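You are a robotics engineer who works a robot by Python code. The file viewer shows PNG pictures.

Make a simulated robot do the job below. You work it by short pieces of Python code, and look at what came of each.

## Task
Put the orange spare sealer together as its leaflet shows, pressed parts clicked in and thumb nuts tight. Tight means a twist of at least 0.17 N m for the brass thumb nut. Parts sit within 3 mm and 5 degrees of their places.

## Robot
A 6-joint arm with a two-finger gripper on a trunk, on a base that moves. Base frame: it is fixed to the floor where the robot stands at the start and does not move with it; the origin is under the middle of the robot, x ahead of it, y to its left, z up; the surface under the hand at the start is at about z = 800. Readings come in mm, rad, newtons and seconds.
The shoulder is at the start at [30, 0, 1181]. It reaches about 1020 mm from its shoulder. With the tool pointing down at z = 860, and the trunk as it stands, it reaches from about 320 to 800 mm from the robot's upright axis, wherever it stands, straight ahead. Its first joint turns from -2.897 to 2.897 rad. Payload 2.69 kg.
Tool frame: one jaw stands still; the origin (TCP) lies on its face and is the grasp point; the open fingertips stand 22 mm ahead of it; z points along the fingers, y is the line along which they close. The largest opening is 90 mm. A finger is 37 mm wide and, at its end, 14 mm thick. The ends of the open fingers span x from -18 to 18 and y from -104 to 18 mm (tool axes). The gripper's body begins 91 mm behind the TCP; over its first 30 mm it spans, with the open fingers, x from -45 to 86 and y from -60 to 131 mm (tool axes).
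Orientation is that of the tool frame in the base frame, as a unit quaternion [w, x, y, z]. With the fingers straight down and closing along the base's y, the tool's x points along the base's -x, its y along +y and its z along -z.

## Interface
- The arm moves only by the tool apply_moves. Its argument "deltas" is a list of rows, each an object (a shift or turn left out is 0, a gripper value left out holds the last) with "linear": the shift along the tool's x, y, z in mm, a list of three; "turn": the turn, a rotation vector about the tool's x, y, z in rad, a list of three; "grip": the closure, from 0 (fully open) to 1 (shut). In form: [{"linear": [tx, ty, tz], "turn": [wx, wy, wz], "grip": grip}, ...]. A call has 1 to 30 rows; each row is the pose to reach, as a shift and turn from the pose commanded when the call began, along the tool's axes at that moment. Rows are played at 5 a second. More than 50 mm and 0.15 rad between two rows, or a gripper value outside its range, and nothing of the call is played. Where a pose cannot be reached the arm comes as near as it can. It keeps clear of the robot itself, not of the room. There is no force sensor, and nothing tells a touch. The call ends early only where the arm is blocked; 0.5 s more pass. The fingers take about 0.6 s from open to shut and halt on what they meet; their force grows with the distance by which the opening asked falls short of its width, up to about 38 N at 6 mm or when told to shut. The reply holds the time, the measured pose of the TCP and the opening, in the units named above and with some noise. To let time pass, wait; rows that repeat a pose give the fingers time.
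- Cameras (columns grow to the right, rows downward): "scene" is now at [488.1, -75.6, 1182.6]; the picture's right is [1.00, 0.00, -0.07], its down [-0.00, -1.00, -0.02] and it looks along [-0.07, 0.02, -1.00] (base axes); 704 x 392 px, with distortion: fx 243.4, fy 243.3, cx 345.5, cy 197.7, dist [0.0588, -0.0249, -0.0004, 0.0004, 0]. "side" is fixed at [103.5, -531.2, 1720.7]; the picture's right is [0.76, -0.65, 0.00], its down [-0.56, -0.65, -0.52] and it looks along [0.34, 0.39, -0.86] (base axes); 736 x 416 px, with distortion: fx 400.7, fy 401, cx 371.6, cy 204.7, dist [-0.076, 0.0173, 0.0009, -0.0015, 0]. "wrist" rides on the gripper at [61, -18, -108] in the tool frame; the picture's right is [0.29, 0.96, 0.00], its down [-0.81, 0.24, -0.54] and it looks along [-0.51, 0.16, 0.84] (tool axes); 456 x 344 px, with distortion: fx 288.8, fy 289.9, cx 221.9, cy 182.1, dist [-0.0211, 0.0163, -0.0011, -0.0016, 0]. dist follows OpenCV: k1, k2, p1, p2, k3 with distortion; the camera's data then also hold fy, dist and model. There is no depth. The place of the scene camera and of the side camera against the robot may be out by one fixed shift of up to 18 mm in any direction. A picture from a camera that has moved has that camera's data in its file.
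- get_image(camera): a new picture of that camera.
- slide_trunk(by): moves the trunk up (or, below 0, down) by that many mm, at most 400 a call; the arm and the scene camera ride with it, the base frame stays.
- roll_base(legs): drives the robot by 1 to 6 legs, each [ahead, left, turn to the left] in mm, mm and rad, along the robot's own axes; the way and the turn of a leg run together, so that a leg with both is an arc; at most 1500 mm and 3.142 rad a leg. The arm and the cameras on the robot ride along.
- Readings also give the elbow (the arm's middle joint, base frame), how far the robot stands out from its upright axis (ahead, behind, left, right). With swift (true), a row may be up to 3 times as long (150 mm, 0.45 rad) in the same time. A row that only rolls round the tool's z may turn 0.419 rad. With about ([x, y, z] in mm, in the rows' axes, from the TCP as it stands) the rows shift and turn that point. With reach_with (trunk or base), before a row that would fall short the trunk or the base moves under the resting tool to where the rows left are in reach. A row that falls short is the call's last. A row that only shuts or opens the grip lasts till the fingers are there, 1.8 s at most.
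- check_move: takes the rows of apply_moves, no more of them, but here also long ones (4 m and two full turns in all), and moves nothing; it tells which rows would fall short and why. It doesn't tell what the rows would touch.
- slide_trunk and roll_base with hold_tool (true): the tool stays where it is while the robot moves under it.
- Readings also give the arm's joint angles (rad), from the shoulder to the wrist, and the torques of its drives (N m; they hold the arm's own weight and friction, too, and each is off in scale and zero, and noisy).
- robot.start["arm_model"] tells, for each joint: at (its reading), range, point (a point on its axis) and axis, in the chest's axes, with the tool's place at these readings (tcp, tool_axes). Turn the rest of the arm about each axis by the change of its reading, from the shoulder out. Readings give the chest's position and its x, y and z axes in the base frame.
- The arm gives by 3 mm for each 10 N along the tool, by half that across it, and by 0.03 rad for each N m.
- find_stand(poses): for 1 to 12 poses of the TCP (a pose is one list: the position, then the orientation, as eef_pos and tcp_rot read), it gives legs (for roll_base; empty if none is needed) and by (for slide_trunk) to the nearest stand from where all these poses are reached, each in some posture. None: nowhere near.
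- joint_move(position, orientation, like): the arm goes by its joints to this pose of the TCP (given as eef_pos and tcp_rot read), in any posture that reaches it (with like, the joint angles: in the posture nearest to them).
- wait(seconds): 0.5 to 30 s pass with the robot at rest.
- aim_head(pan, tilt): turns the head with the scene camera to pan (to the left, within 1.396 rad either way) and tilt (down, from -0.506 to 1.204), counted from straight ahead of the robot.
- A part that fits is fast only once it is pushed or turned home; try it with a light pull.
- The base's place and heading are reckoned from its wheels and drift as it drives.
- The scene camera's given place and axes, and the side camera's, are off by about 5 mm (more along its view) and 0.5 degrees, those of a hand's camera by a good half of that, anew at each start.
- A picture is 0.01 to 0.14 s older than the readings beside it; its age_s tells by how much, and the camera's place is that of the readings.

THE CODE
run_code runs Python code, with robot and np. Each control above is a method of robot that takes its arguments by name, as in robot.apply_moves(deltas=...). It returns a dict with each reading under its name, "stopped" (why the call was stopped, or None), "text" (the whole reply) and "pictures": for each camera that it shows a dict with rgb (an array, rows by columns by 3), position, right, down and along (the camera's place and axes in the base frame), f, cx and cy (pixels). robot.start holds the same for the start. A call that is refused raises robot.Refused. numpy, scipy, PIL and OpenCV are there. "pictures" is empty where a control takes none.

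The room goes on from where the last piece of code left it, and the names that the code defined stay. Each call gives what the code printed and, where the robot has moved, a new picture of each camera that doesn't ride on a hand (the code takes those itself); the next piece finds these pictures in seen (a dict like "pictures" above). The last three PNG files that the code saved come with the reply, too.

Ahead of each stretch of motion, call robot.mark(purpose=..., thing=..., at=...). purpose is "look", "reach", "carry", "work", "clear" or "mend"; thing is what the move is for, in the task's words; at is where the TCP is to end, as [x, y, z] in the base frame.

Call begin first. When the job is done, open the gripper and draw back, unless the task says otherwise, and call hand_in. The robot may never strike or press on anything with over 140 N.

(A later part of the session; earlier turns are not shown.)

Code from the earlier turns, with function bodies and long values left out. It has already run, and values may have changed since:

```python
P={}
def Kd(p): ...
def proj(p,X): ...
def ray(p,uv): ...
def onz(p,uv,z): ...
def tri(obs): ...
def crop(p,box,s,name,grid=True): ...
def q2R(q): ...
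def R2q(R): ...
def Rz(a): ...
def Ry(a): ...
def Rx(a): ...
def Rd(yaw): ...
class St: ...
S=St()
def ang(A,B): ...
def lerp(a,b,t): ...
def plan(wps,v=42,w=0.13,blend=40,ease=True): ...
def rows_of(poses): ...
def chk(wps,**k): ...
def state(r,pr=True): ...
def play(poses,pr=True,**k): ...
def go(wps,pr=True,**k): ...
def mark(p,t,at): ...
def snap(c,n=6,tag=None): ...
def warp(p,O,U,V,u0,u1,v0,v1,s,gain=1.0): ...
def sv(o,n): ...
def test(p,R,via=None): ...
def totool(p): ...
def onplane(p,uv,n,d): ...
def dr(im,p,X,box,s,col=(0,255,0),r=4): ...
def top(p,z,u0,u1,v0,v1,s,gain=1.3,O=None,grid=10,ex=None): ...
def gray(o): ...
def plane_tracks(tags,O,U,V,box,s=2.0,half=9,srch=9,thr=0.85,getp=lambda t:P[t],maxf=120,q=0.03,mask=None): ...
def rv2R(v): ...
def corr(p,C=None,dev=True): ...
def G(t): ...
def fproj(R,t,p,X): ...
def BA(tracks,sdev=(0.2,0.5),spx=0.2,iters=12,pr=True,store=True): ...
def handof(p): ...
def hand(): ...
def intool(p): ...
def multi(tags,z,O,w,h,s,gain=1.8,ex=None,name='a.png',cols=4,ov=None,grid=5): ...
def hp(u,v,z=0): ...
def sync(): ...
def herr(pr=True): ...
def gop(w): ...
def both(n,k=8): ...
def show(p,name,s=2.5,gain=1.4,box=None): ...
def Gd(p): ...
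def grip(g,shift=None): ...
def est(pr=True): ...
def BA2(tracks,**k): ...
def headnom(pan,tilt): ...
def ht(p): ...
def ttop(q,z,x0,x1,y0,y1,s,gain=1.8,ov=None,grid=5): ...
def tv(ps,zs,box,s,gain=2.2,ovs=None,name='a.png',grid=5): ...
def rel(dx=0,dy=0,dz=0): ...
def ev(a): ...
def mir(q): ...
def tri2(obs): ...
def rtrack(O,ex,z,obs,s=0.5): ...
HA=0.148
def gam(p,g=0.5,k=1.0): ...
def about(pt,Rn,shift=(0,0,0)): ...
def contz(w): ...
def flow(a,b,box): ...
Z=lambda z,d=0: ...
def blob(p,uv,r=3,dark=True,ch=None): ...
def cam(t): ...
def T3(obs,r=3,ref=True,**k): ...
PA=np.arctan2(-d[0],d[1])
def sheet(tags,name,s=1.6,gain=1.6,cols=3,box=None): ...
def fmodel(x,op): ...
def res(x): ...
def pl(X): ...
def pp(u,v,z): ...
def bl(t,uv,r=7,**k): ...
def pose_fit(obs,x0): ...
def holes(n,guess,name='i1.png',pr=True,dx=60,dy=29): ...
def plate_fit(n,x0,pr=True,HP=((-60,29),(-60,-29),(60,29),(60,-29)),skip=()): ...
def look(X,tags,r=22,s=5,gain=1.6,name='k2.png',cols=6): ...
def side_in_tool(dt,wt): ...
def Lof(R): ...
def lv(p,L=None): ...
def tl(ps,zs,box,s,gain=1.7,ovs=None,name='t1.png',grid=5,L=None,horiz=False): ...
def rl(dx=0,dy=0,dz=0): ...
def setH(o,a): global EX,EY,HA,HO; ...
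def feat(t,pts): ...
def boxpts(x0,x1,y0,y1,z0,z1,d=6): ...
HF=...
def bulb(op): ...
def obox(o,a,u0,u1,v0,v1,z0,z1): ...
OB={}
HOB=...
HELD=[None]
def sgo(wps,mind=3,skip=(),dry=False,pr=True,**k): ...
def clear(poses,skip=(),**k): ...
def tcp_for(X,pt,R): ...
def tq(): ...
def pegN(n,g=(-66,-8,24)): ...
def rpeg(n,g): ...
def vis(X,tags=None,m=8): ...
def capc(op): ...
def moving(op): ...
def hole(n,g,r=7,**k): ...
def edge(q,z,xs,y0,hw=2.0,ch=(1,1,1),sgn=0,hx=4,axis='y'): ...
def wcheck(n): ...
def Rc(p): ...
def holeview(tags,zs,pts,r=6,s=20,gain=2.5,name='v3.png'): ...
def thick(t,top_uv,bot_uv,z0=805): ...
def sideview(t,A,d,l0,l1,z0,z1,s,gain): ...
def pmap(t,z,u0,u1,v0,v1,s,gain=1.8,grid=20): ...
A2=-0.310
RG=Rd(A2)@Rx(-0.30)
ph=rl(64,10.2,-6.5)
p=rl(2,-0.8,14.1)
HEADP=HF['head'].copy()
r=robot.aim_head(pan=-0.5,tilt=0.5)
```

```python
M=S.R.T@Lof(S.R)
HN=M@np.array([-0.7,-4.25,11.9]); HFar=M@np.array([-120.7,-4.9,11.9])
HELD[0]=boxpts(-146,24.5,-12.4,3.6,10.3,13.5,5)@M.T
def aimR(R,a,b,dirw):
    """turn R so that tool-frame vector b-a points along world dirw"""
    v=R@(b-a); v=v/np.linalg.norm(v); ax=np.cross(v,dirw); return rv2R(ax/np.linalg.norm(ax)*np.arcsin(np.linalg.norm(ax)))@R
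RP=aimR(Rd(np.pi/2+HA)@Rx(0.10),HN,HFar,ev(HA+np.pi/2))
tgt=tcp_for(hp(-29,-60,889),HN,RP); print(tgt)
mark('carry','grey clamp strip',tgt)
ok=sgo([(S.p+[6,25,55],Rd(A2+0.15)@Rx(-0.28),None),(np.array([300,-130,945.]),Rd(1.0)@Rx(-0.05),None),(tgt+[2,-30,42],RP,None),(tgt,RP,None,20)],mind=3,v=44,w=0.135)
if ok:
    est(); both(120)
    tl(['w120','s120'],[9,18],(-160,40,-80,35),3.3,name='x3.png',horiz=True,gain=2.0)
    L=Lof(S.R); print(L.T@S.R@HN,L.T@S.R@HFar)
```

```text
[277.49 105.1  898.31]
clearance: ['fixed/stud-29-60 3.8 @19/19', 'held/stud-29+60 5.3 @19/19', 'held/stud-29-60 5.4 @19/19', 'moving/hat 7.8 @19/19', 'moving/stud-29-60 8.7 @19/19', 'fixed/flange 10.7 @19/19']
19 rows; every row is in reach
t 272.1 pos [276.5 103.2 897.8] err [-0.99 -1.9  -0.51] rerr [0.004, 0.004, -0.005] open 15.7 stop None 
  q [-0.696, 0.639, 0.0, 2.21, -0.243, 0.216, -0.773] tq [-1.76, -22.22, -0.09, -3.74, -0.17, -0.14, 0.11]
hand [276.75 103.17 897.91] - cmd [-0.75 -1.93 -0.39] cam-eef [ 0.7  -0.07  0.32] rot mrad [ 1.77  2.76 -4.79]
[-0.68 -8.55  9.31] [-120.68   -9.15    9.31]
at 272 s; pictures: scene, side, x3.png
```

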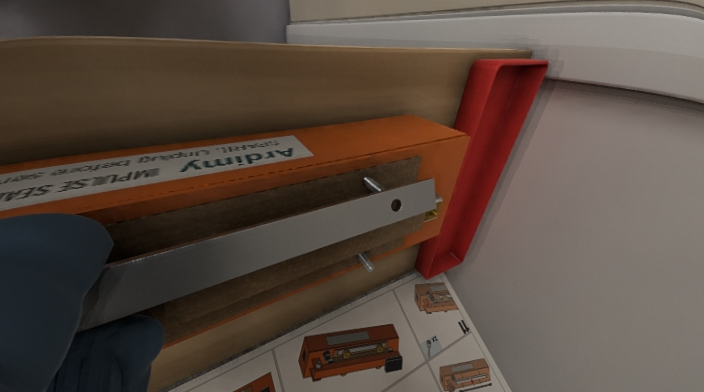

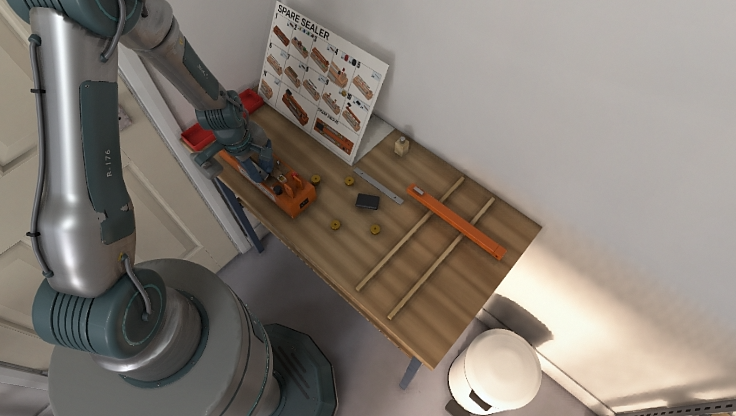

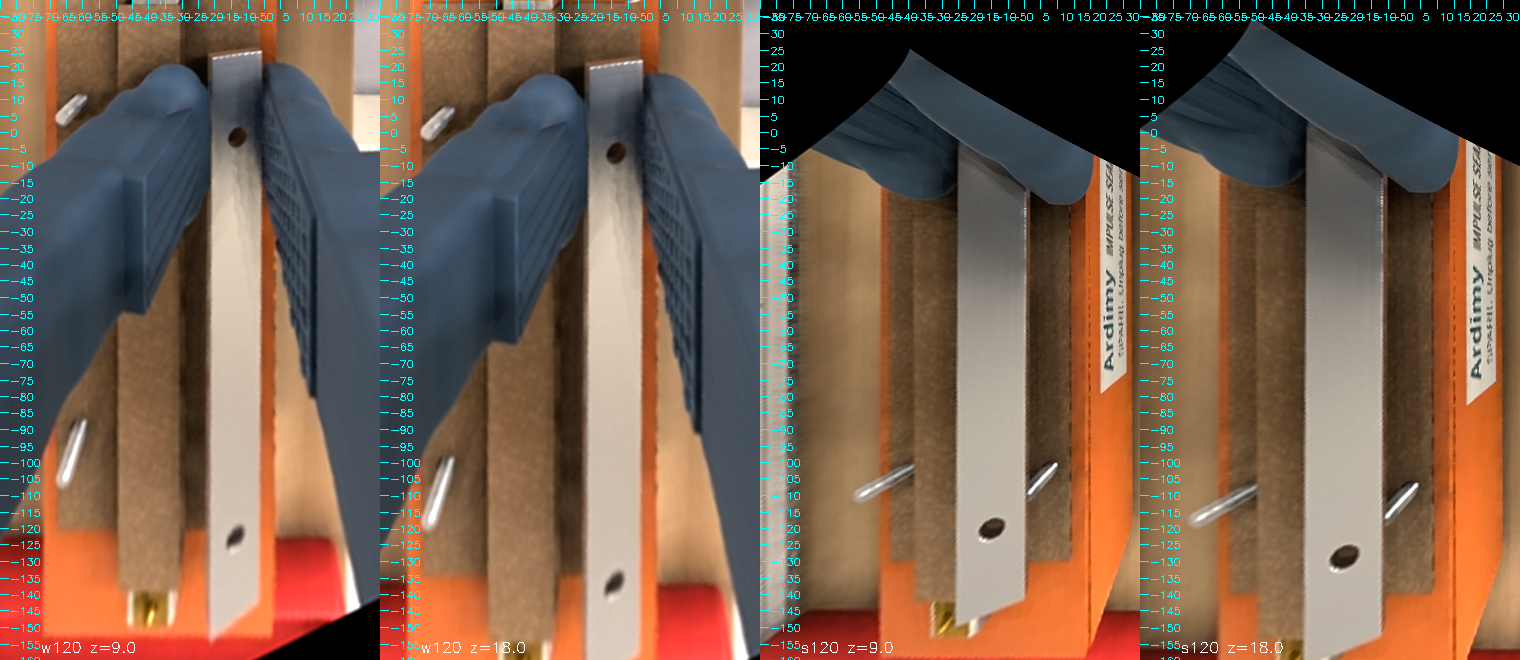

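```python
def patches(items,r=9,s=15,gain=2.2,name='v3.png',cols=5,rad=2.5):
    ims=[ttop(lv(P[t]),z,x-r,x+r,y-r,y+r,s,gain,[('c',x,y,rad)],2) for t,x,y,z in items]
    h=min(i.shape[0] for i in ims); w=min(i.shape[1] for i in ims); ims=[i[:h,:w] for i in ims]
    c=min(cols,len(ims))
    while len(ims)%c: ims.append(np.zeros_like(ims[0]))
    sv(np.vstack([np.hstack(ims[i:i+c]) for i in range(0,len(ims),c)]),name)
patches([('w120',-0.7,-66.5,19),('w120',-120.7,-66.5,19),('s120',-120.7,-66.5,19),('w120',-0.7,-8.5,7.8),('s120',-120.7,-9.1,7.8),
         ('w120',-0.7,-66.5,32),('w120',-120.7,-66.5,32),('s120',-120.7,-8.5,32),('w120',-120.7,-9.1,7.8),('s120',-120.7,-8.5,22)],name='x4.png')
for t in('w120','s120'):
    q=lv(P[t]); print(t,q['position'])
q=lv(P['w120'])
print('hat far edge',edge(q,18,[-70,-90,-110],-47.5,hw=3),'near',edge(q,18,[-50,-70,-90,-110],-27,hw=3))
q=lv(P['s120'])
print('hat far edge',edge(q,18,[-30,-50,-70,-90],-46,hw=3))
print('cover near edge',edge(q,32,[-30,-50,-70,-90,-110,-140],-0.5,hw=3))
```

```text
w120 [  61.09   -4.41 -108.11]
s120 [-51.26  56.53 -63.  ]
hat far edge [-47.47 -47.42 -47.4 ] near [-27.64 -27.53 -27.39 -27.44]
hat far edge [-45.03 -44.92 -44.72 -44.75]
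cover near edge [-0.24  0.58  0.72  0.78  0.74  1.1 ]
at 272 s; pictures: x4.png
```

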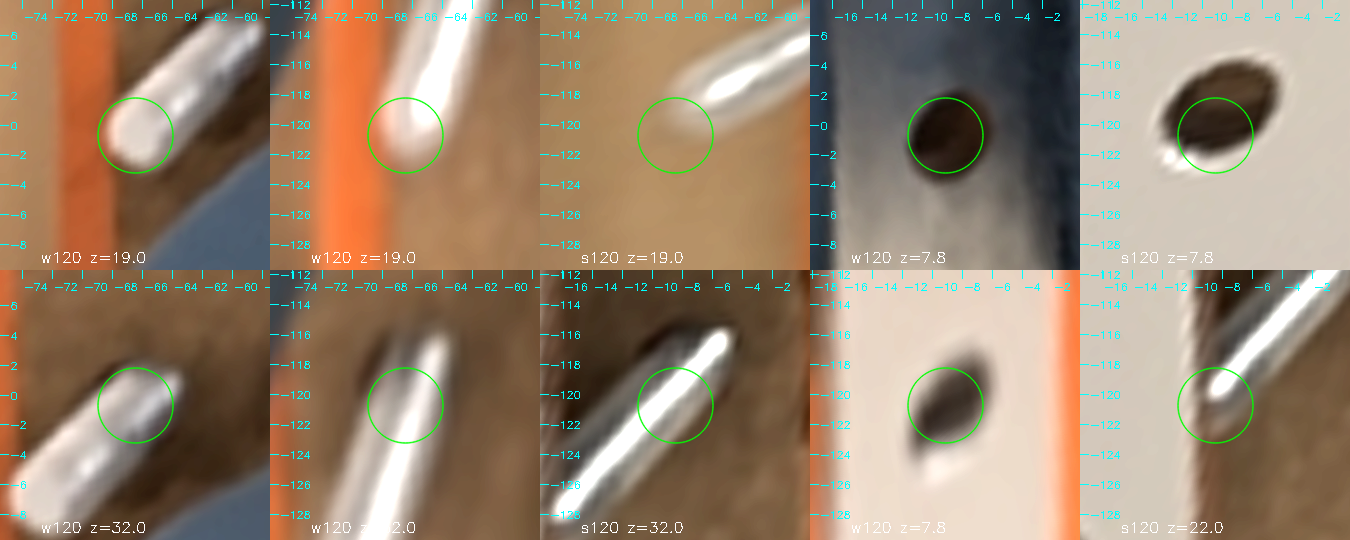

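```python
L=Lof(S.R)
Rn=L@Ry(0.006)@L.T@S.R
print((L.T@Rn@HFar)-(L.T@S.R@HFar))
go([(rl(-0.3,0.4,8.6),Rn,None)],v=6)
est(); both(121)
patches([('w121',-0.7,-66.9,11),('w121',-120.7,-66.9,11),('s121',-120.7,-66.9,11),('w121',-0.7,-8.5,7.8),('s121',-120.7,-9.1,8.5),
         ('w121',-0.7,-66.9,24),('w121',-120.7,-66.9,24),('s121',-120.7,-8.9,24),('w121',-120.7,-9.1,8.5),('s121',-120.7,-8.9,14)],name='x4.png')
```

```text
[0.06 0.   0.72]
t 272.9 pos [276.  103.6 892.2] err [-1.05 -1.74  2.49] rerr [0.007, -0.004, -0.008] open 15.7 stop None 
  q [-0.7, 0.654, 0.0, 2.21, -0.298, 0.197, -0.716] tq [-1.05, -18.24, -0.16, -3.17, 0.04, -0.26, -0.05]
hand [276.32 103.44 892.09] - cmd [-0.73 -1.9   2.38] cam-eef [ 0.92 -0.45 -0.32] rot mrad [ 5.29 -3.37 -4.19]
at 273 s; pictures: scene, side, x4.png
```

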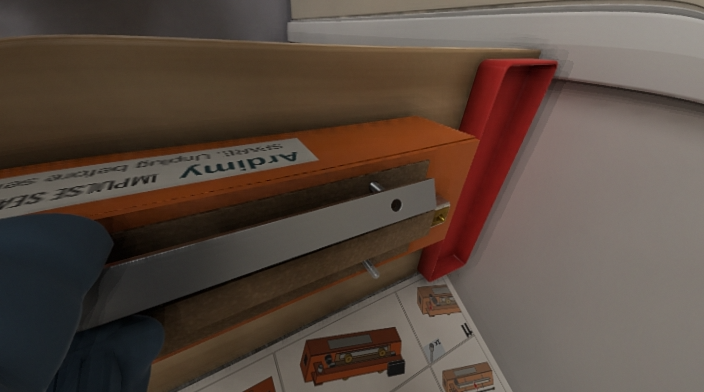

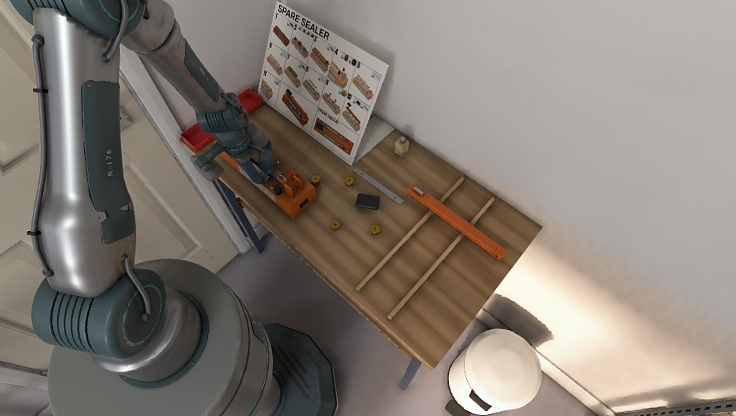

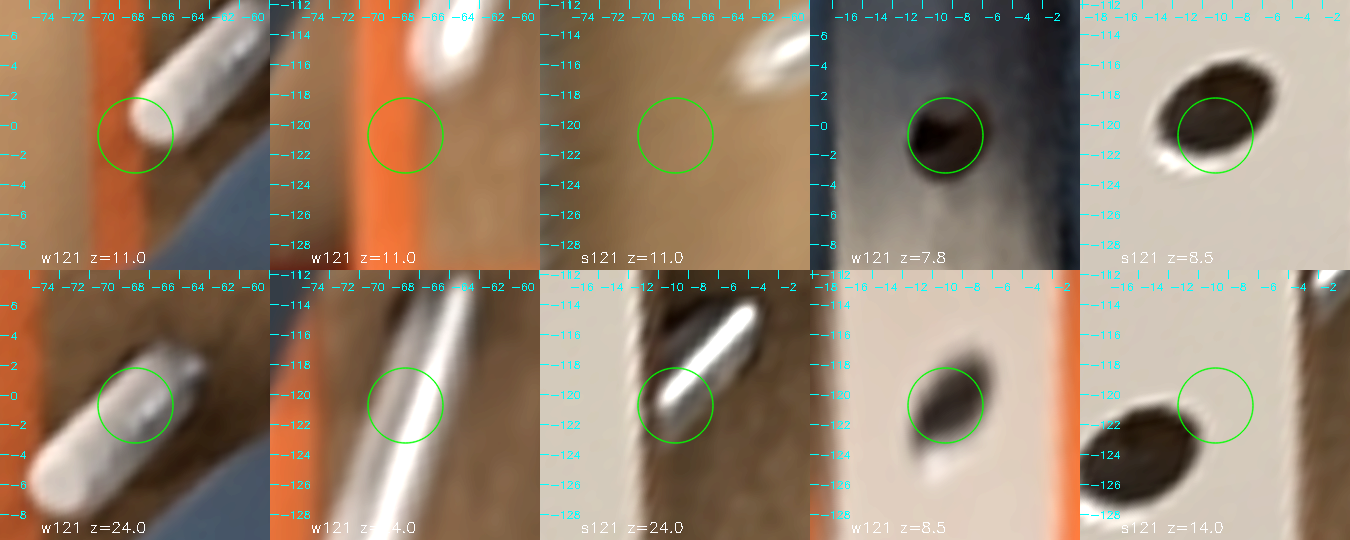

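```python
a=crop(P['w121'],(60,0,340,300),3,None); b=crop(P['s121'],(0,92,300,392),3,None)
sv(np.clip(np.hstack([a*2.0,b*2.6]),0,255).astype(np.uint8),'x1.png')
for z in (12,14,16):
    q=lv(P['w121']); print(z,'w hat far',edge(q,z,[-70,-90,-110],-48,hw=2.5),'near',edge(q,z,[-50,-70,-90,-110],-28,hw=2.5),end=' ')
    q=lv(P['s121']); print('s far',edge(q,z,[-30,-50,-70,-90],-48+1.3*(15-z),hw=4))
patches([('w121',-0.7,-66.9,14),('w121',-120.7,-66.9,14),('s121',-120.7,-66.9,14),('w121',-0.7,-66.9,28),('w121',-120.7,-66.9,28),('s121',-120.7,-8.9,28)],name='x4.png',cols=3,s=20)
```

```text
12 w hat far [-47.3  -47.17 -47.21] near [-27.35 -27.43 -27.39 -27.25] s far [-44.42 -44.3  -44.26 -44.06]
14 w hat far [-48.03 -47.88 -47.95] near [-27.75 -27.79 -27.79 -27.64] s far [-47.13 -47.   -46.97 -46.7 ]
16 w hat far [-48.73 -48.59 -48.66] near [-28.1  -28.17 -28.17 -28.06] s far [-49.84 -49.7  -49.67 -49.39]
at 273 s; pictures: x1.png, x4.png
```

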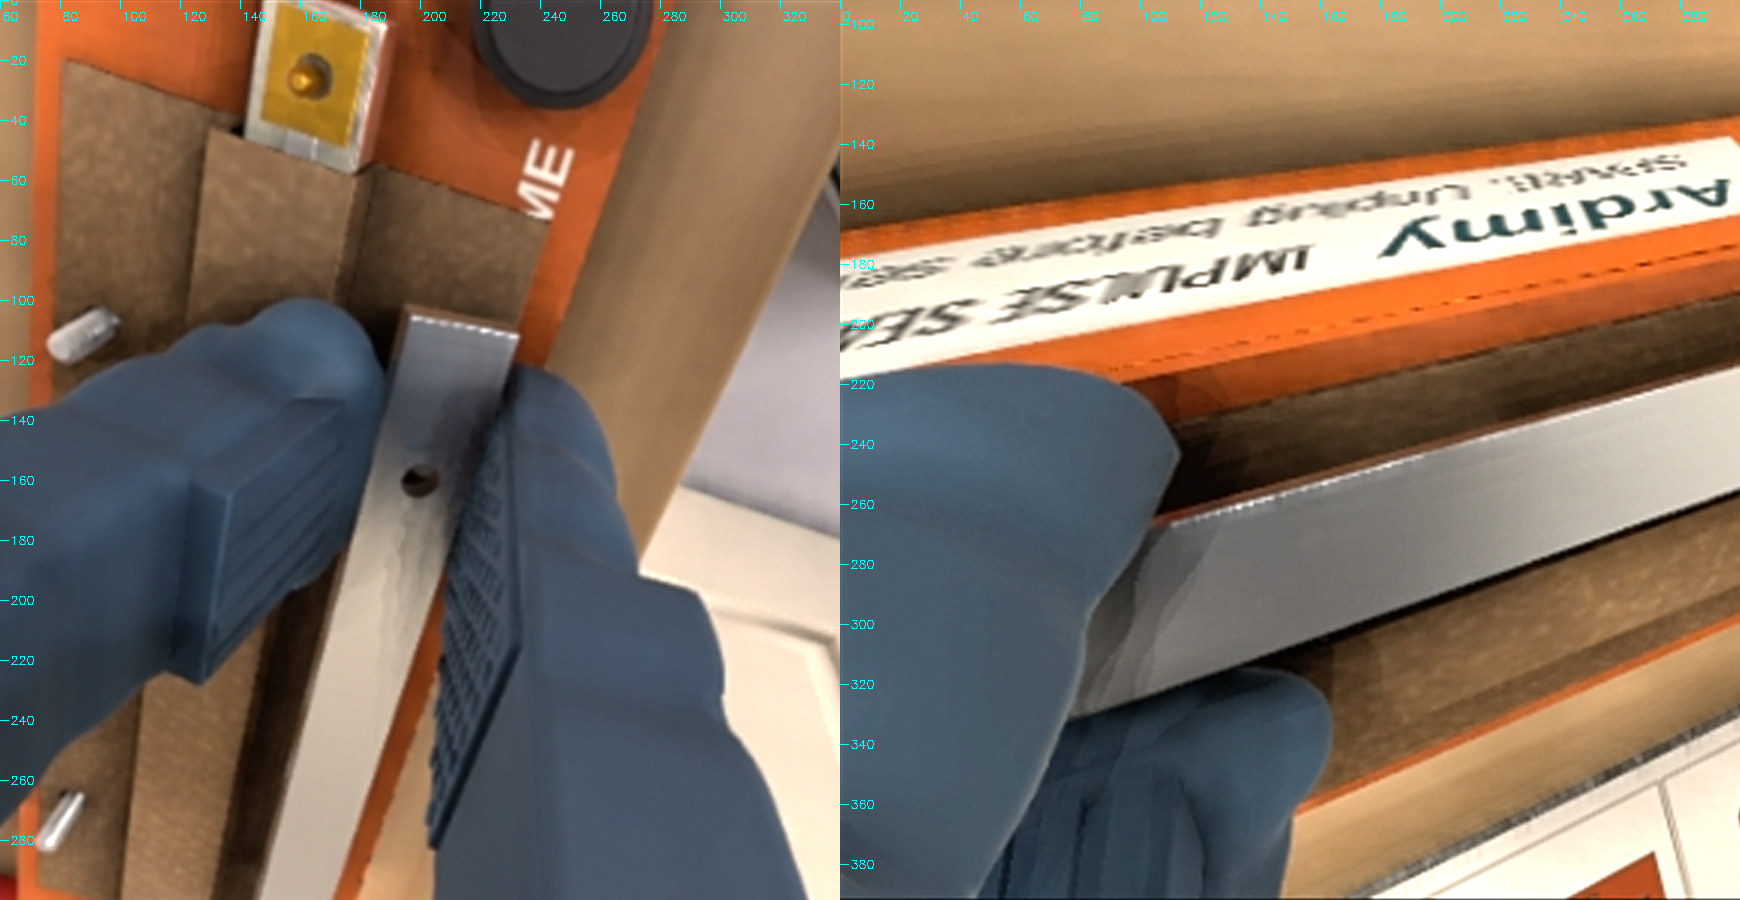

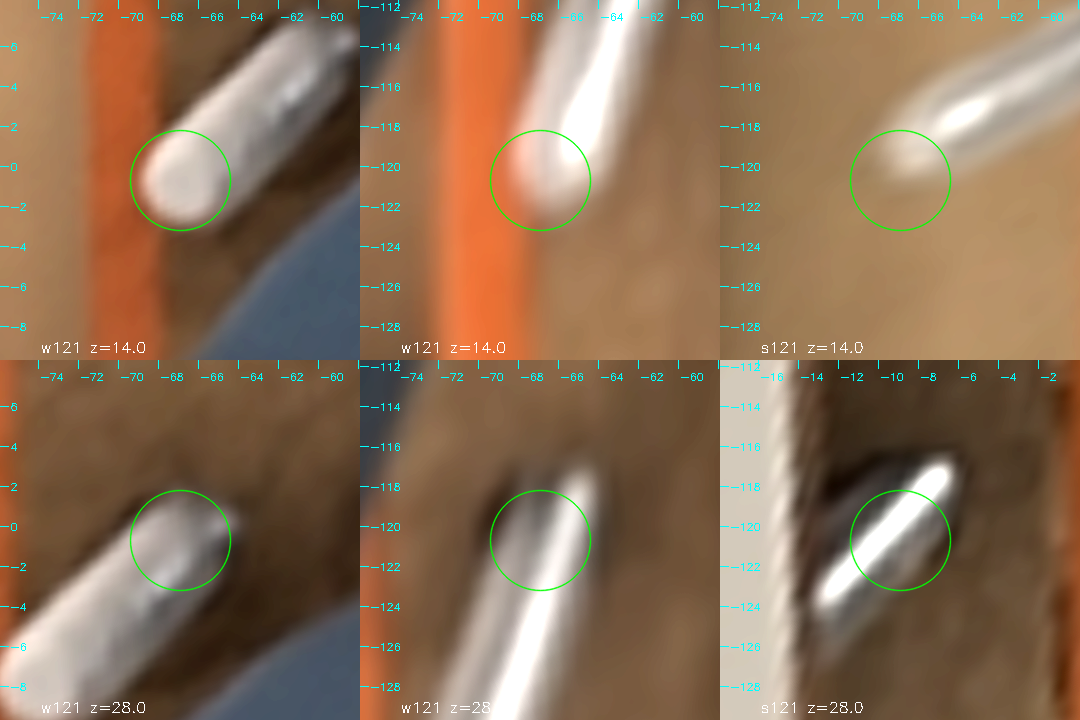

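```python
L=Lof(S.R)
Rn=L@Rz(-0.003)@Ry(0.047)@L.T@S.R
print((L.T@Rn@HFar),(L.T@Rn@HN))
go([(rl(-0.3,0.4,-3.4),L@Ry(0.01)@L.T@S.R,None),(rl(-0.5,0.8,-3.4),Rn,None)],v=4,w=0.02,ease=False,blend=0.1)
est(); both(122)
patches([('w122',-0.7,-67.5,15),('w122',-120.7,-67.5,15),('s122',-120.7,-67.5,15),('w122',-0.4,-8.5,7.8),('s122',-119.7,-8.5,14),
         ('w122',-0.7,-67.5,29),('w122',-120.7,-67.5,29),('s122',-120.7,-9.5,29),('w122',-119.7,-8.5,14),('s122',-120.7,-9.5,22)],name='x4.png')
```

```text
[-120.05   -8.79   15.69] [-0.21 -8.55  9.33]
t 274.1 pos [275.8 104.3 894.9] err [-0.39 -1.43  1.79] rerr [0.001, 0.0, -0.003] open 15.7 stop None 
  q [-0.724, 0.656, 0.0, 2.19, -0.401, 0.257, -0.597] tq [-0.52, -22.67, 0.19, -4.07, -0.04, -0.15, 0.03]
hand [276.12 103.6  894.63] - cmd [-0.07 -2.13  1.52] cam-eef [ 0.92 -2.   -0.78] rot mrad [ 1.93 -0.94 -6.38]
at 274 s; pictures: scene, side, x4.png
```

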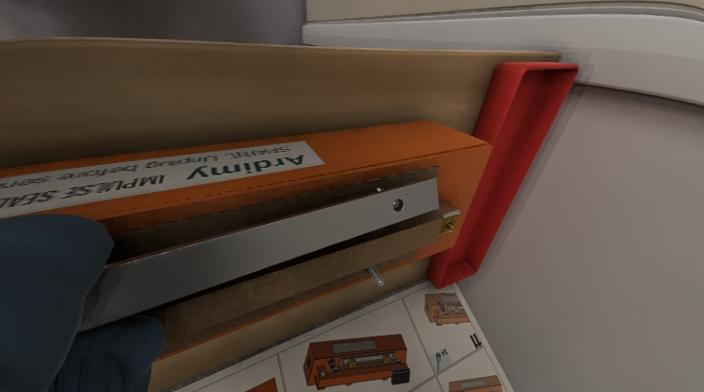

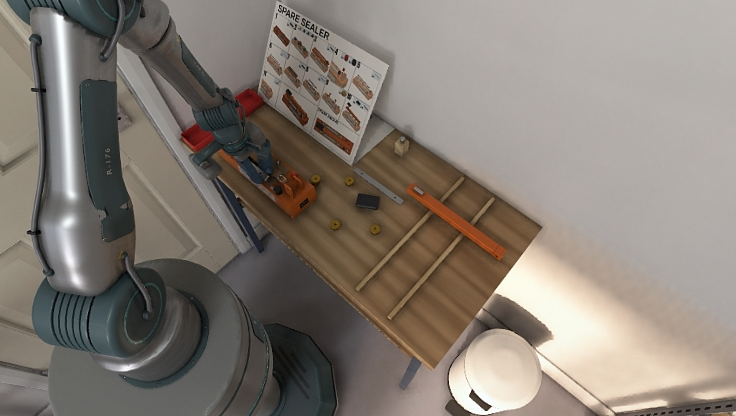

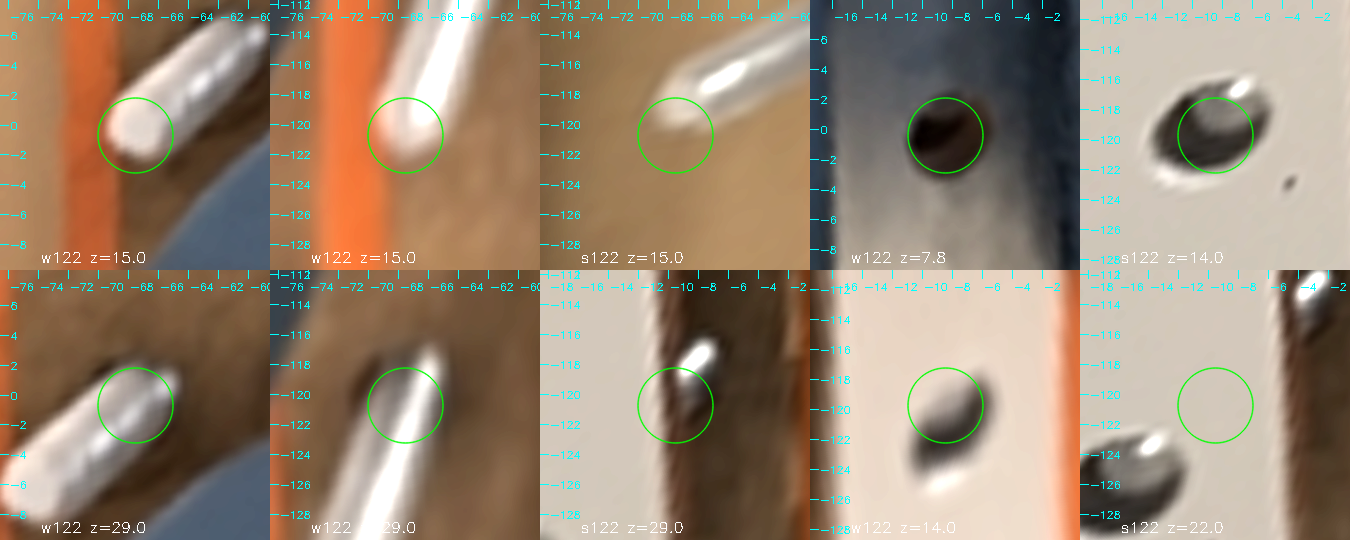

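```python
go([(rl(-0.3,-0.1,1.2),S.R,None)],v=4)
play([(S.p,S.R,gop(19.3)),(S.p,S.R,gop(19.3))])
est(); both(123)
a=crop(P['w123'],(60,0,340,344),2.6,None); b=crop(P['s123'],(0,120,500,392),2,None); b=np.vstack([b,np.zeros((a.shape[0]-b.shape[0],b.shape[1],3),np.uint8)])
sv(np.clip(np.hstack([a*1.8,b*2.4]),0,255).astype(np.uint8),'x1.png')
```

```text
t 274.6 pos [275.7 104.2 890.9] err [-0.55 -1.84 -1.01] rerr [0.001, 0.0, -0.003] open 15.7 stop None 
  q [-0.726, 0.661, 0.0, 2.189, -0.407, 0.255, -0.592] tq [-0.97, -22.57, -0.08, -4.34, 0.07, -0.36, 0.01]
t 275.2 pos [275.6 103.9 890.8] err [-0.65 -2.14 -1.11] rerr [-0.0, 0.002, -0.005] open 19.7 stop None 
  q [-0.724, 0.661, 0.0, 2.189, -0.401, 0.257, -0.597] tq [-0.31, -21.73, 0.06, -4.43, 0.0, -0.26, 0.02]
hand [275.85 103.82 891.18] - cmd [-0.4  -2.22 -0.72] cam-eef [ 0.7  -0.24  1.09] rot mrad [ 0.83  1.52 -5.64]
at 275 s; pictures: scene, side, x1.png
```

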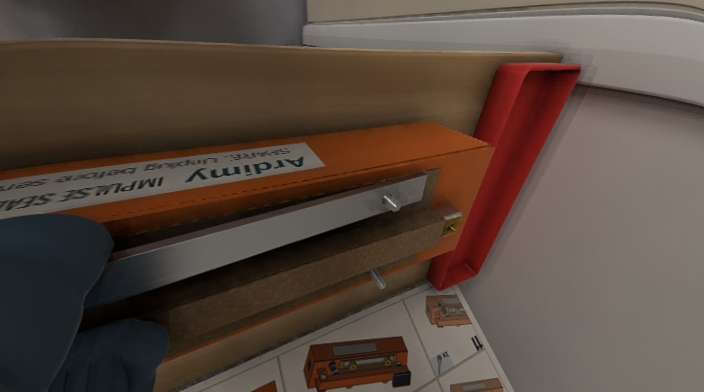

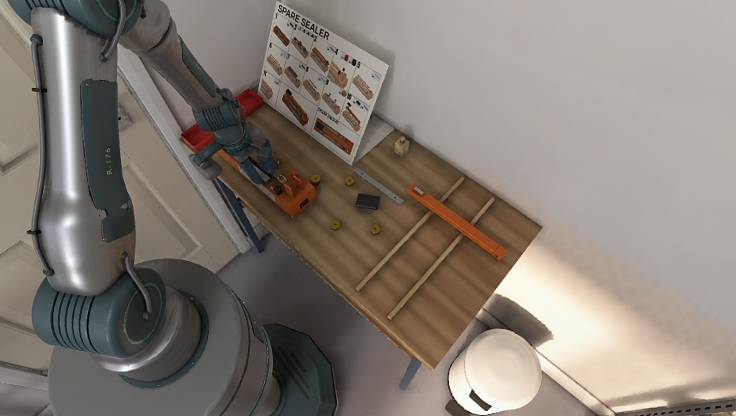

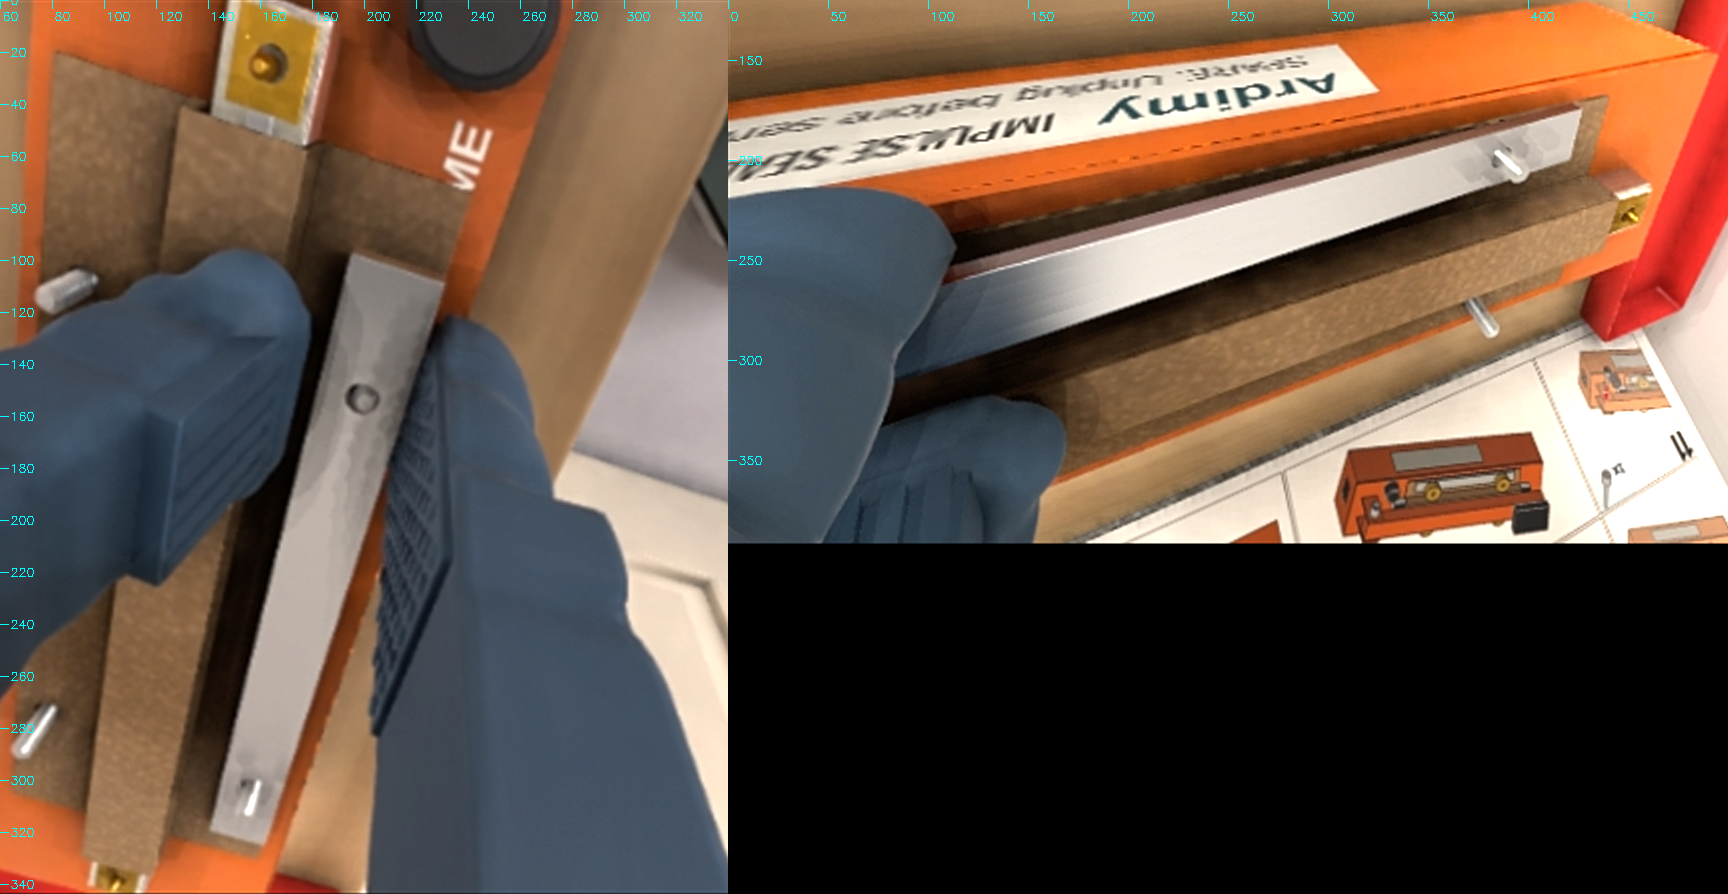

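```python
HELD[0]=None
mark('clear','grey clamp strip',S.p+[0,0,45])
go([(rl(0,3.5,-1.5),S.R,None,4),(rl(0,5,-45),Rd(np.pi/2+HA)@Rx(0.0),gop(10),20)],blend=2)
est(); both(124)
tl(['w124','s124'],[S.p[2]-0.5-868],(-160,60,-90,40),3.3,name='x3.png',horiz=True,gain=2.0,grid=10)
for k in ['wall','block','pin','arm','tang','leaf0','leaf3','leaf6','leaf12','bat1','pad','nut3','lwall','tray']:
    o,a,b0,b1=OB[k]; print(k,np.round(o,1),round(a,3),b0,b1)
```

```text
t 276.4 pos [270.5 103.7 936.7] err [-0.8  -1.63 -0.21] rerr [-0.002, 0.001, -0.003] open 8.7 stop None 
  q [-0.677, 0.559, 0.0, 2.173, 0.002, 0.407, -1.028] tq [-0.27, -20.79, 0.11, -5.62, 0.02, 0.11, -0.05]
hand [270.45 103.51 937.03] - cmd [-0.85 -1.82  0.13] cam-eef [-0.15 -0.54  0.96] rot mrad [ 1.17 -0.57 -1.39]
wall [ 672.7 -253.8    0. ] 0.124 [  69. -900.    0.] [ 300.  900. 2000.]
block [ 672.7 -253.8    0. ] 0.124 [ -4.4 207.  801. ] [ 22.5 234.  846. ]
pin [655.6 -34.3   0. ] 0.124 [ -6.5  -6.5 846. ] [  6.5   6.5 860. ]
arm [ 672.7 -253.8    0. ] 0.124 [ -98. -183.  809.] [-72. 116. 833.]
tang [ 672.7 -253.8    0. ] 0.124 [-90.  72. 833.] [-80. 103. 841.]
leaf0 [506.  20.   0.] 0.124 [ -3.  -1. 801.] [200. 425. 821.]
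leaf3 [506.  20.   0.] 0.124 [ 31.8  -1.  861. ] [200. 425. 881.]
leaf6 [506.  20.   0.] 0.124 [ 66.6  -1.  921. ] [200. 425. 941.]
leaf12 [506.  20.   0.] 0.124 [ 136.2   -1.  1041. ] [ 200.  425. 1061.]
bat1 [ 672.7 -253.8    0. ] 0.124 [-380.   27.  801.] [ 48.  35. 810.]
pad [ 466. -105.    0.] 0.66 [-19. -28. 801.] [ 19.  28. 820.]
nut3 [ 426.4 -180.5    0. ] 0 [-12.5 -12.5 801. ] [ 12.5  12.5 813. ]
lwall [280. 455.   0.] 0.124 [-500.    0.    0.] [ 600.  100. 2000.]
tray [330. 400.   0.] 0.124 [-130.  -45.  801.] [130.  45. 845.]
at 276 s; pictures: scene, side, x3.png
```

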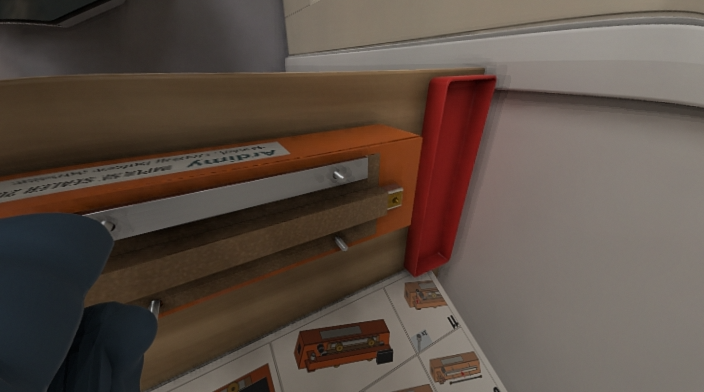

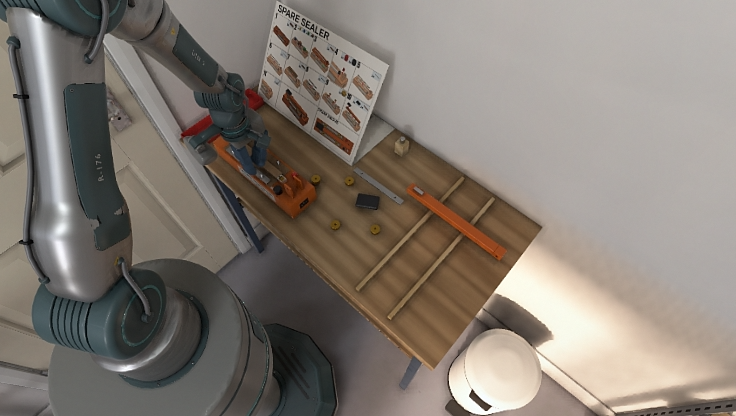

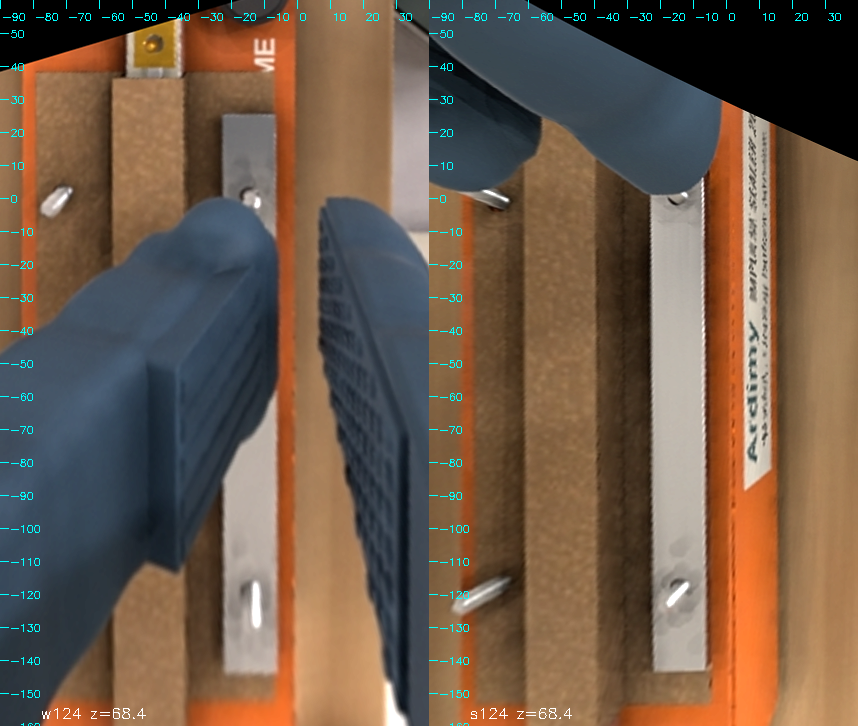

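```python
HOB['stripN']=(-37,-21,-85,85,864,868.5)
HEADM=HF['head'].copy(); HF['head']=HEADP
def trailer(Q0,psi0,r,L,th=0.15,n=14,dz=-1.8,z0=803.5,psi1=-np.pi):
    out=[]; cen=np.array(Q0)+r*np.array([np.sin(psi0),-np.cos(psi0)])
    ts=np.linspace(0,1,n+1); 
    wts=np.ones(n); wts[0]=0.5; wts[-1]=0.5; ts=np.r_[0,np.cumsum(wts)/wts.sum()]
    for t in ts:
        psi=psi0+(psi1-psi0)*t; d=np.array([np.cos(psi),np.sin(psi)]); Q=cen-r*np.array([np.sin(psi),-np.cos(psi)]); H=Q-L*d
        R=Rd(psi+PA+np.pi)@Rx(-th); out.append((tcp_for(pp(H[0],H[1],z0+dz),np.array([0,0,22.]),R),R,gop(8.7),H,Q))
    return out
TR=trailer((-124.1,107),-np.pi/2+0.019,50,155)
for q in TR[::2]: print(np.round(q[3]),np.round(q[4]),np.round(q[0]))
sp,sR=S.p.copy(),S.R.copy()
S.p,S.R=TR[0][0],TR[0][1]
M=S.R.T@Lof(S.R); ye=22*np.sin(0.15); ze=22*np.cos(0.15)
HELD[0]=boxpts(-15,155,ye-8,ye+8,ze-1.8,ze+1.4,6)@M.T
clear([q[:3] for q in TR[1:]],skip=('clamp1','table'),top_=10)
HELD[0]=None; S.p,S.R=sp,sR
```

```text
[-127.  262.] [-124.  107.] [518.  -7. 823.]
[-99. 251.] [-125.   98.] [547. -15. 823.]
[-67. 228.] [-128.   86.] [582. -34. 823.]
[-40. 199.] [-134.   76.] [612. -61. 823.]
[-22. 164.] [-143.   67.] [634. -94. 823.]
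[-12. 125.] [-153.   61.] [ 648. -132.  823.]
[-13.  85.] [-165.   57.] [ 651. -172.  823.]
[-19.  56.] [-174.   56.] [ 648. -201.  823.]
clearance: ['body/leaf -7.4 @1/14', 'wrist/leaf -3.0 @2/14', 'wrist/wall -2.8 @9/14', 'moving/bat1 -1.6 @14/14', 'moving/block 0.7 @5/14', 'moving/pin 4.3 @5/14', 'body/wall 4.5 @9/14', 'held/arm 5.5 @6/14', 'head/leaf 9.2 @3/14', 'moving/leaf 10.7 @1/14']
at 276 s; pictures: none, as the robot has not moved
```

```python
LH=149.
def dragpose(Q,psi,th=0.05,pitch=0.0,dz=-1.9,L=LH,op=2.5):
    d=np.array([np.cos(psi),np.sin(psi)]); H=np.array(Q)-L*d
    R=Rd(psi+PA+np.pi)@Ry(-pitch)@Rx(-th)
    return (tcp_for(pp(H[0],H[1],803.5+dz+15*abs(pitch)),np.array([0,2.5,22.]),R),R,gop(op))
ps0=-np.pi/2+0.019
def seg(a,b,n): return [dragpose(np.array(a[0])*(1-t)+np.array(b[0])*t,a[1]*(1-t)+b[1]*t,pitch=a[2]*(1-t)+b[2]*t) for t in np.linspace(0,1,n+1)[1:]]
K=[((-124.1,107),ps0,0.07),((-129,66),ps0,0),((-131,64),ps0-0.36,0),((-153,61),ps0-0.50,0),((-156,60),-np.pi+0.12,0),((-176,59),-np.pi,0)]
print((Lof(dragpose(*K[0][:2],pitch=0.07)[1]).T@dragpose(*K[0][:2],pitch=0.07)[1])[:,2])
sp,sR,sg=S.p.copy(),S.R.copy(),S.g
S.p,S.R,S.g=dragpose(*K[0][:2],pitch=K[0][2])
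path=sum([seg(K[i],K[i+1],n) for i,n in enumerate((3,3,2,8,2))],[])
clear(path,skip=('clamp1','table'),top_=10)
S.p,S.R,S.g=path[2]
M=S.R.T@Lof(S.R); HELD[0]=boxpts(-21,149,3.6-8,3.6+8,20,23.2,6)@M.T
clear(path[3:],skip=('clamp1','table'),top_=10)
HELD[0]=None; S.p,S.R,S.g=sp,sR,sg
```

```text
[-0.07  0.05  1.  ]
clearance: ['body/leaf 5.4 @1/18', 'moving/bat1 5.8 @18/18', 'fixed/nut1 13.4 @1/18', 'wrist/wall 19.2 @14/18', 'body/wall 20.5 @14/18', 'fixed/bat1 21.1 @18/18', 'moving/leaf 22.5 @1/18', 'wrist/leaf 23.0 @1/18', 'head/pin 23.1 @15/18', 'fixed/leaf 24.2 @1/18']
clearance: ['held/arm 5.6 @7/15', 'moving/bat1 5.8 @15/15', 'held/bat1 16.0 @15/15', 'wrist/wall 19.2 @11/15', 'body/wall 20.5 @11/15', 'held/pad 20.8 @1/15', 'fixed/nut1 20.9 @1/15', 'fixed/bat1 21.1 @15/15', 'head/pin 23.1 @12/15', 'moving/arm 24.5 @15/15']
at 276 s; pictures: none, as the robot has not moved
```

```python
p0,R0_,g0=dragpose(*K[0][:2],pitch=0.07,dz=14)
mark('reach','grey clamp strip',p0)
r=robot.aim_head(pan=0.6,tilt=0.5); state(r,False)
ok=sgo([(np.array([400,60,940.]),S.R,g0),(p0+[-8,-22,60],R0_,g0),(p0,R0_,g0,22)],mind=3)
if ok:
    est(); both(125)
    tl(['w125','s125'],[S.p[2]-0.3-803.5],(-50,170,-60,70),3.6,name='x3.png',horiz=True,gain=1.7,grid=10)
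    print(Lof(S.R).T@S.R@np.array([15,2.5,22]))
```

```text
clearance: ['body/leaf -0.1 @11/11', 'fixed/clamp1 10.2 @11/11', 'fixed/table 15.7 @11/11', 'moving/leaf 15.9 @11/11', 'fixed/nut1 16.1 @11/11', 'fixed/leaf 17.4 @11/11']
11 rows; every row is in reach
NOT MOVED
at 278 s; pictures: scene, side
```

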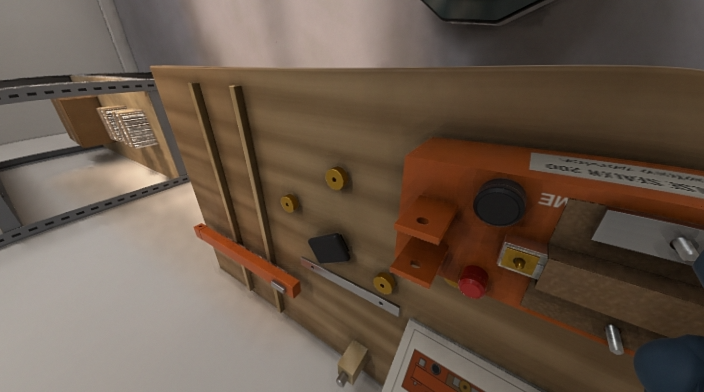

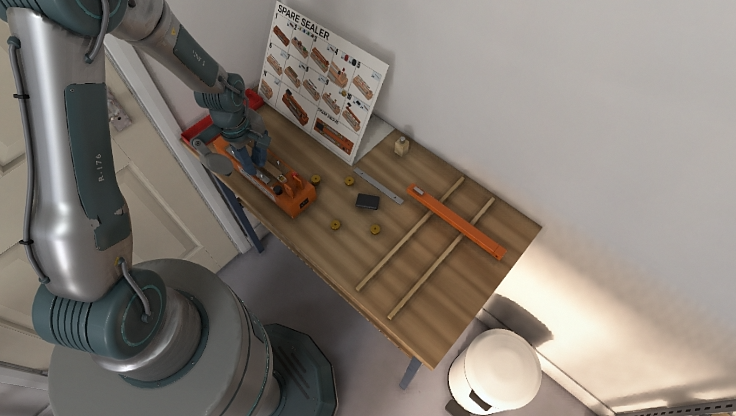

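```python
K[0]=(K[0][0],K[0][1],0.15)
p0,R0_,g0=dragpose(*K[0][:2],pitch=0.15,dz=13)
ok=sgo([(np.array([400,60,940.]),S.R,g0),(p0+[-12,-26,60],R0_,g0),(p0,R0_,g0,22)],mind=3)
if ok:
    est(); both(125)
    tl(['w125','s125'],[S.p[2]-0.3-803.5],(-50,170,-60,70),3.6,name='x3.png',horiz=True,gain=1.7,grid=10)
    print(Lof(S.R).T@S.R@np.array([15,2.5,22]))
```

```text
clearance: ['fixed/clamp1 8.9 @11/11', 'body/leaf 9.0 @11/11', 'fixed/table 14.4 @11/11', 'fixed/nut1 16.6 @11/11', 'fixed/leaf 17.5 @11/11', 'moving/leaf 17.5 @11/11']
11 rows; every row is in reach
t 281.3 pos [519.  -19.  839.9] err [-0.89 -3.25 -0.45] rerr [0.001, 0.005, -0.002] open 4.1 stop None 
  q [-0.192, 1.018, 0.0, 1.508, 0.251, 0.674, -1.724] tq [-1.34, -30.09, 0.37, -6.55, 0.06, 0.26, 0.11]
hand [519.08 -18.68 839.8 ] - cmd [-0.81 -2.93 -0.55] cam-eef [ 0.23  0.91 -0.28] rot mrad [ 2.85  4.64 -2.54]
[11.57  3.6  23.84]
at 281 s; pictures: scene, side, x3.png
```

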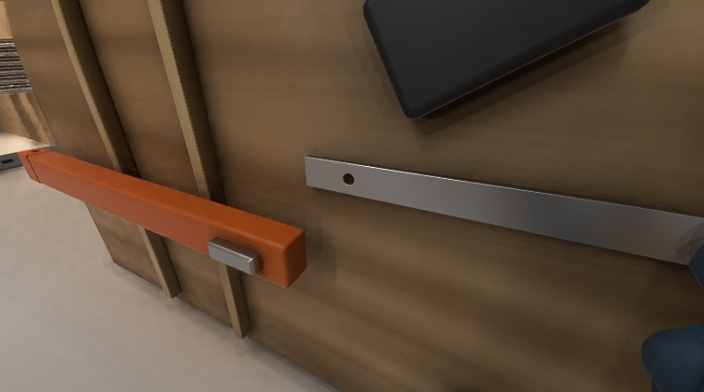

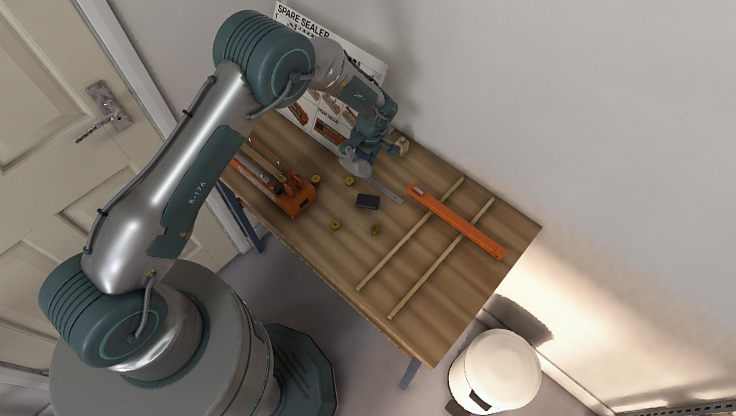

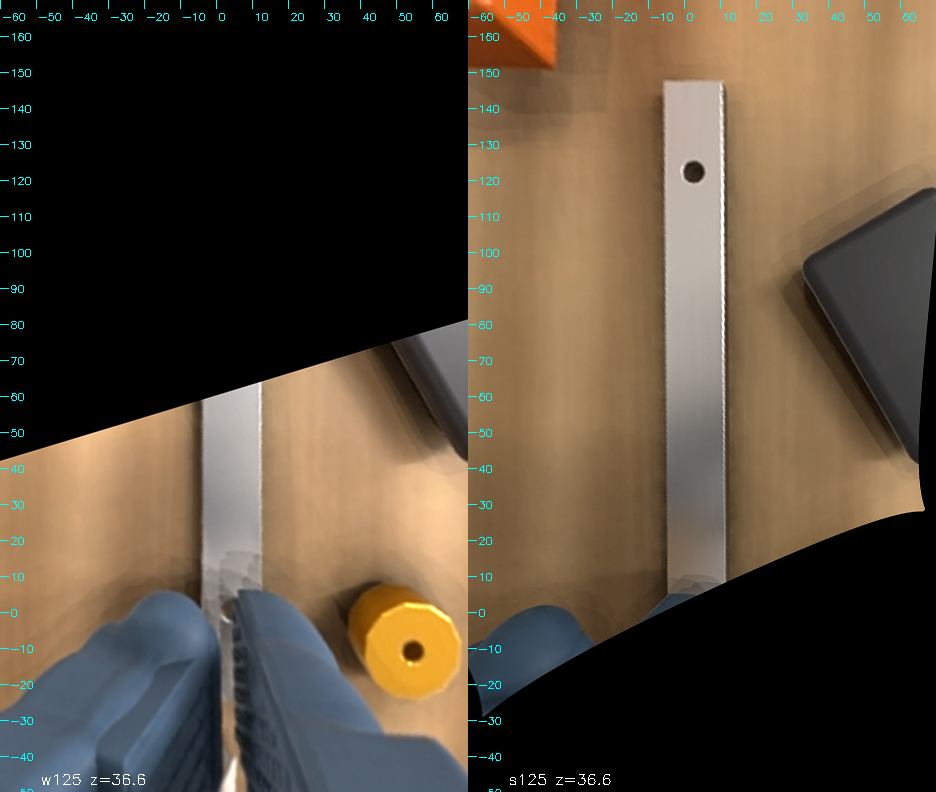

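```python
pa=dragpose(*K[0][:2],pitch=0.15)
path=sum([seg(K[i],K[i+1],n) for i,n in enumerate((3,4,2))],[])
mark('work','grey clamp strip',path[-1][0])
mid=(pa[0]+[0,0,4],pa[1],pa[2])
play([mid,pa]+path)
est(); both(126)
tl(['w126','s126'],[22],(-50,170,-60,70),3.6,name='x3.png',horiz=True,gain=1.7,grid=10)
```

```text
t 283.9 pos [569.8 -72.9 826. ] err [ 0.25 -1.52  2.55] rerr [0.001, 0.0, -0.001] open 4.1 stop None 
  q [-0.141, 1.11, 0.0, 1.328, 0.037, 0.744, -1.098] tq [0.11, -27.84, 0.48, -5.17, -0.2, 0.28, 0.05]
hand [570.1  -73.13 826.72] - cmd [ 0.55 -1.76  3.28] cam-eef [ 0.87 -0.67  2.07] rot mrad [ 1.77 -0.72 -1.46]
at 284 s; pictures: scene, side, x3.png
```

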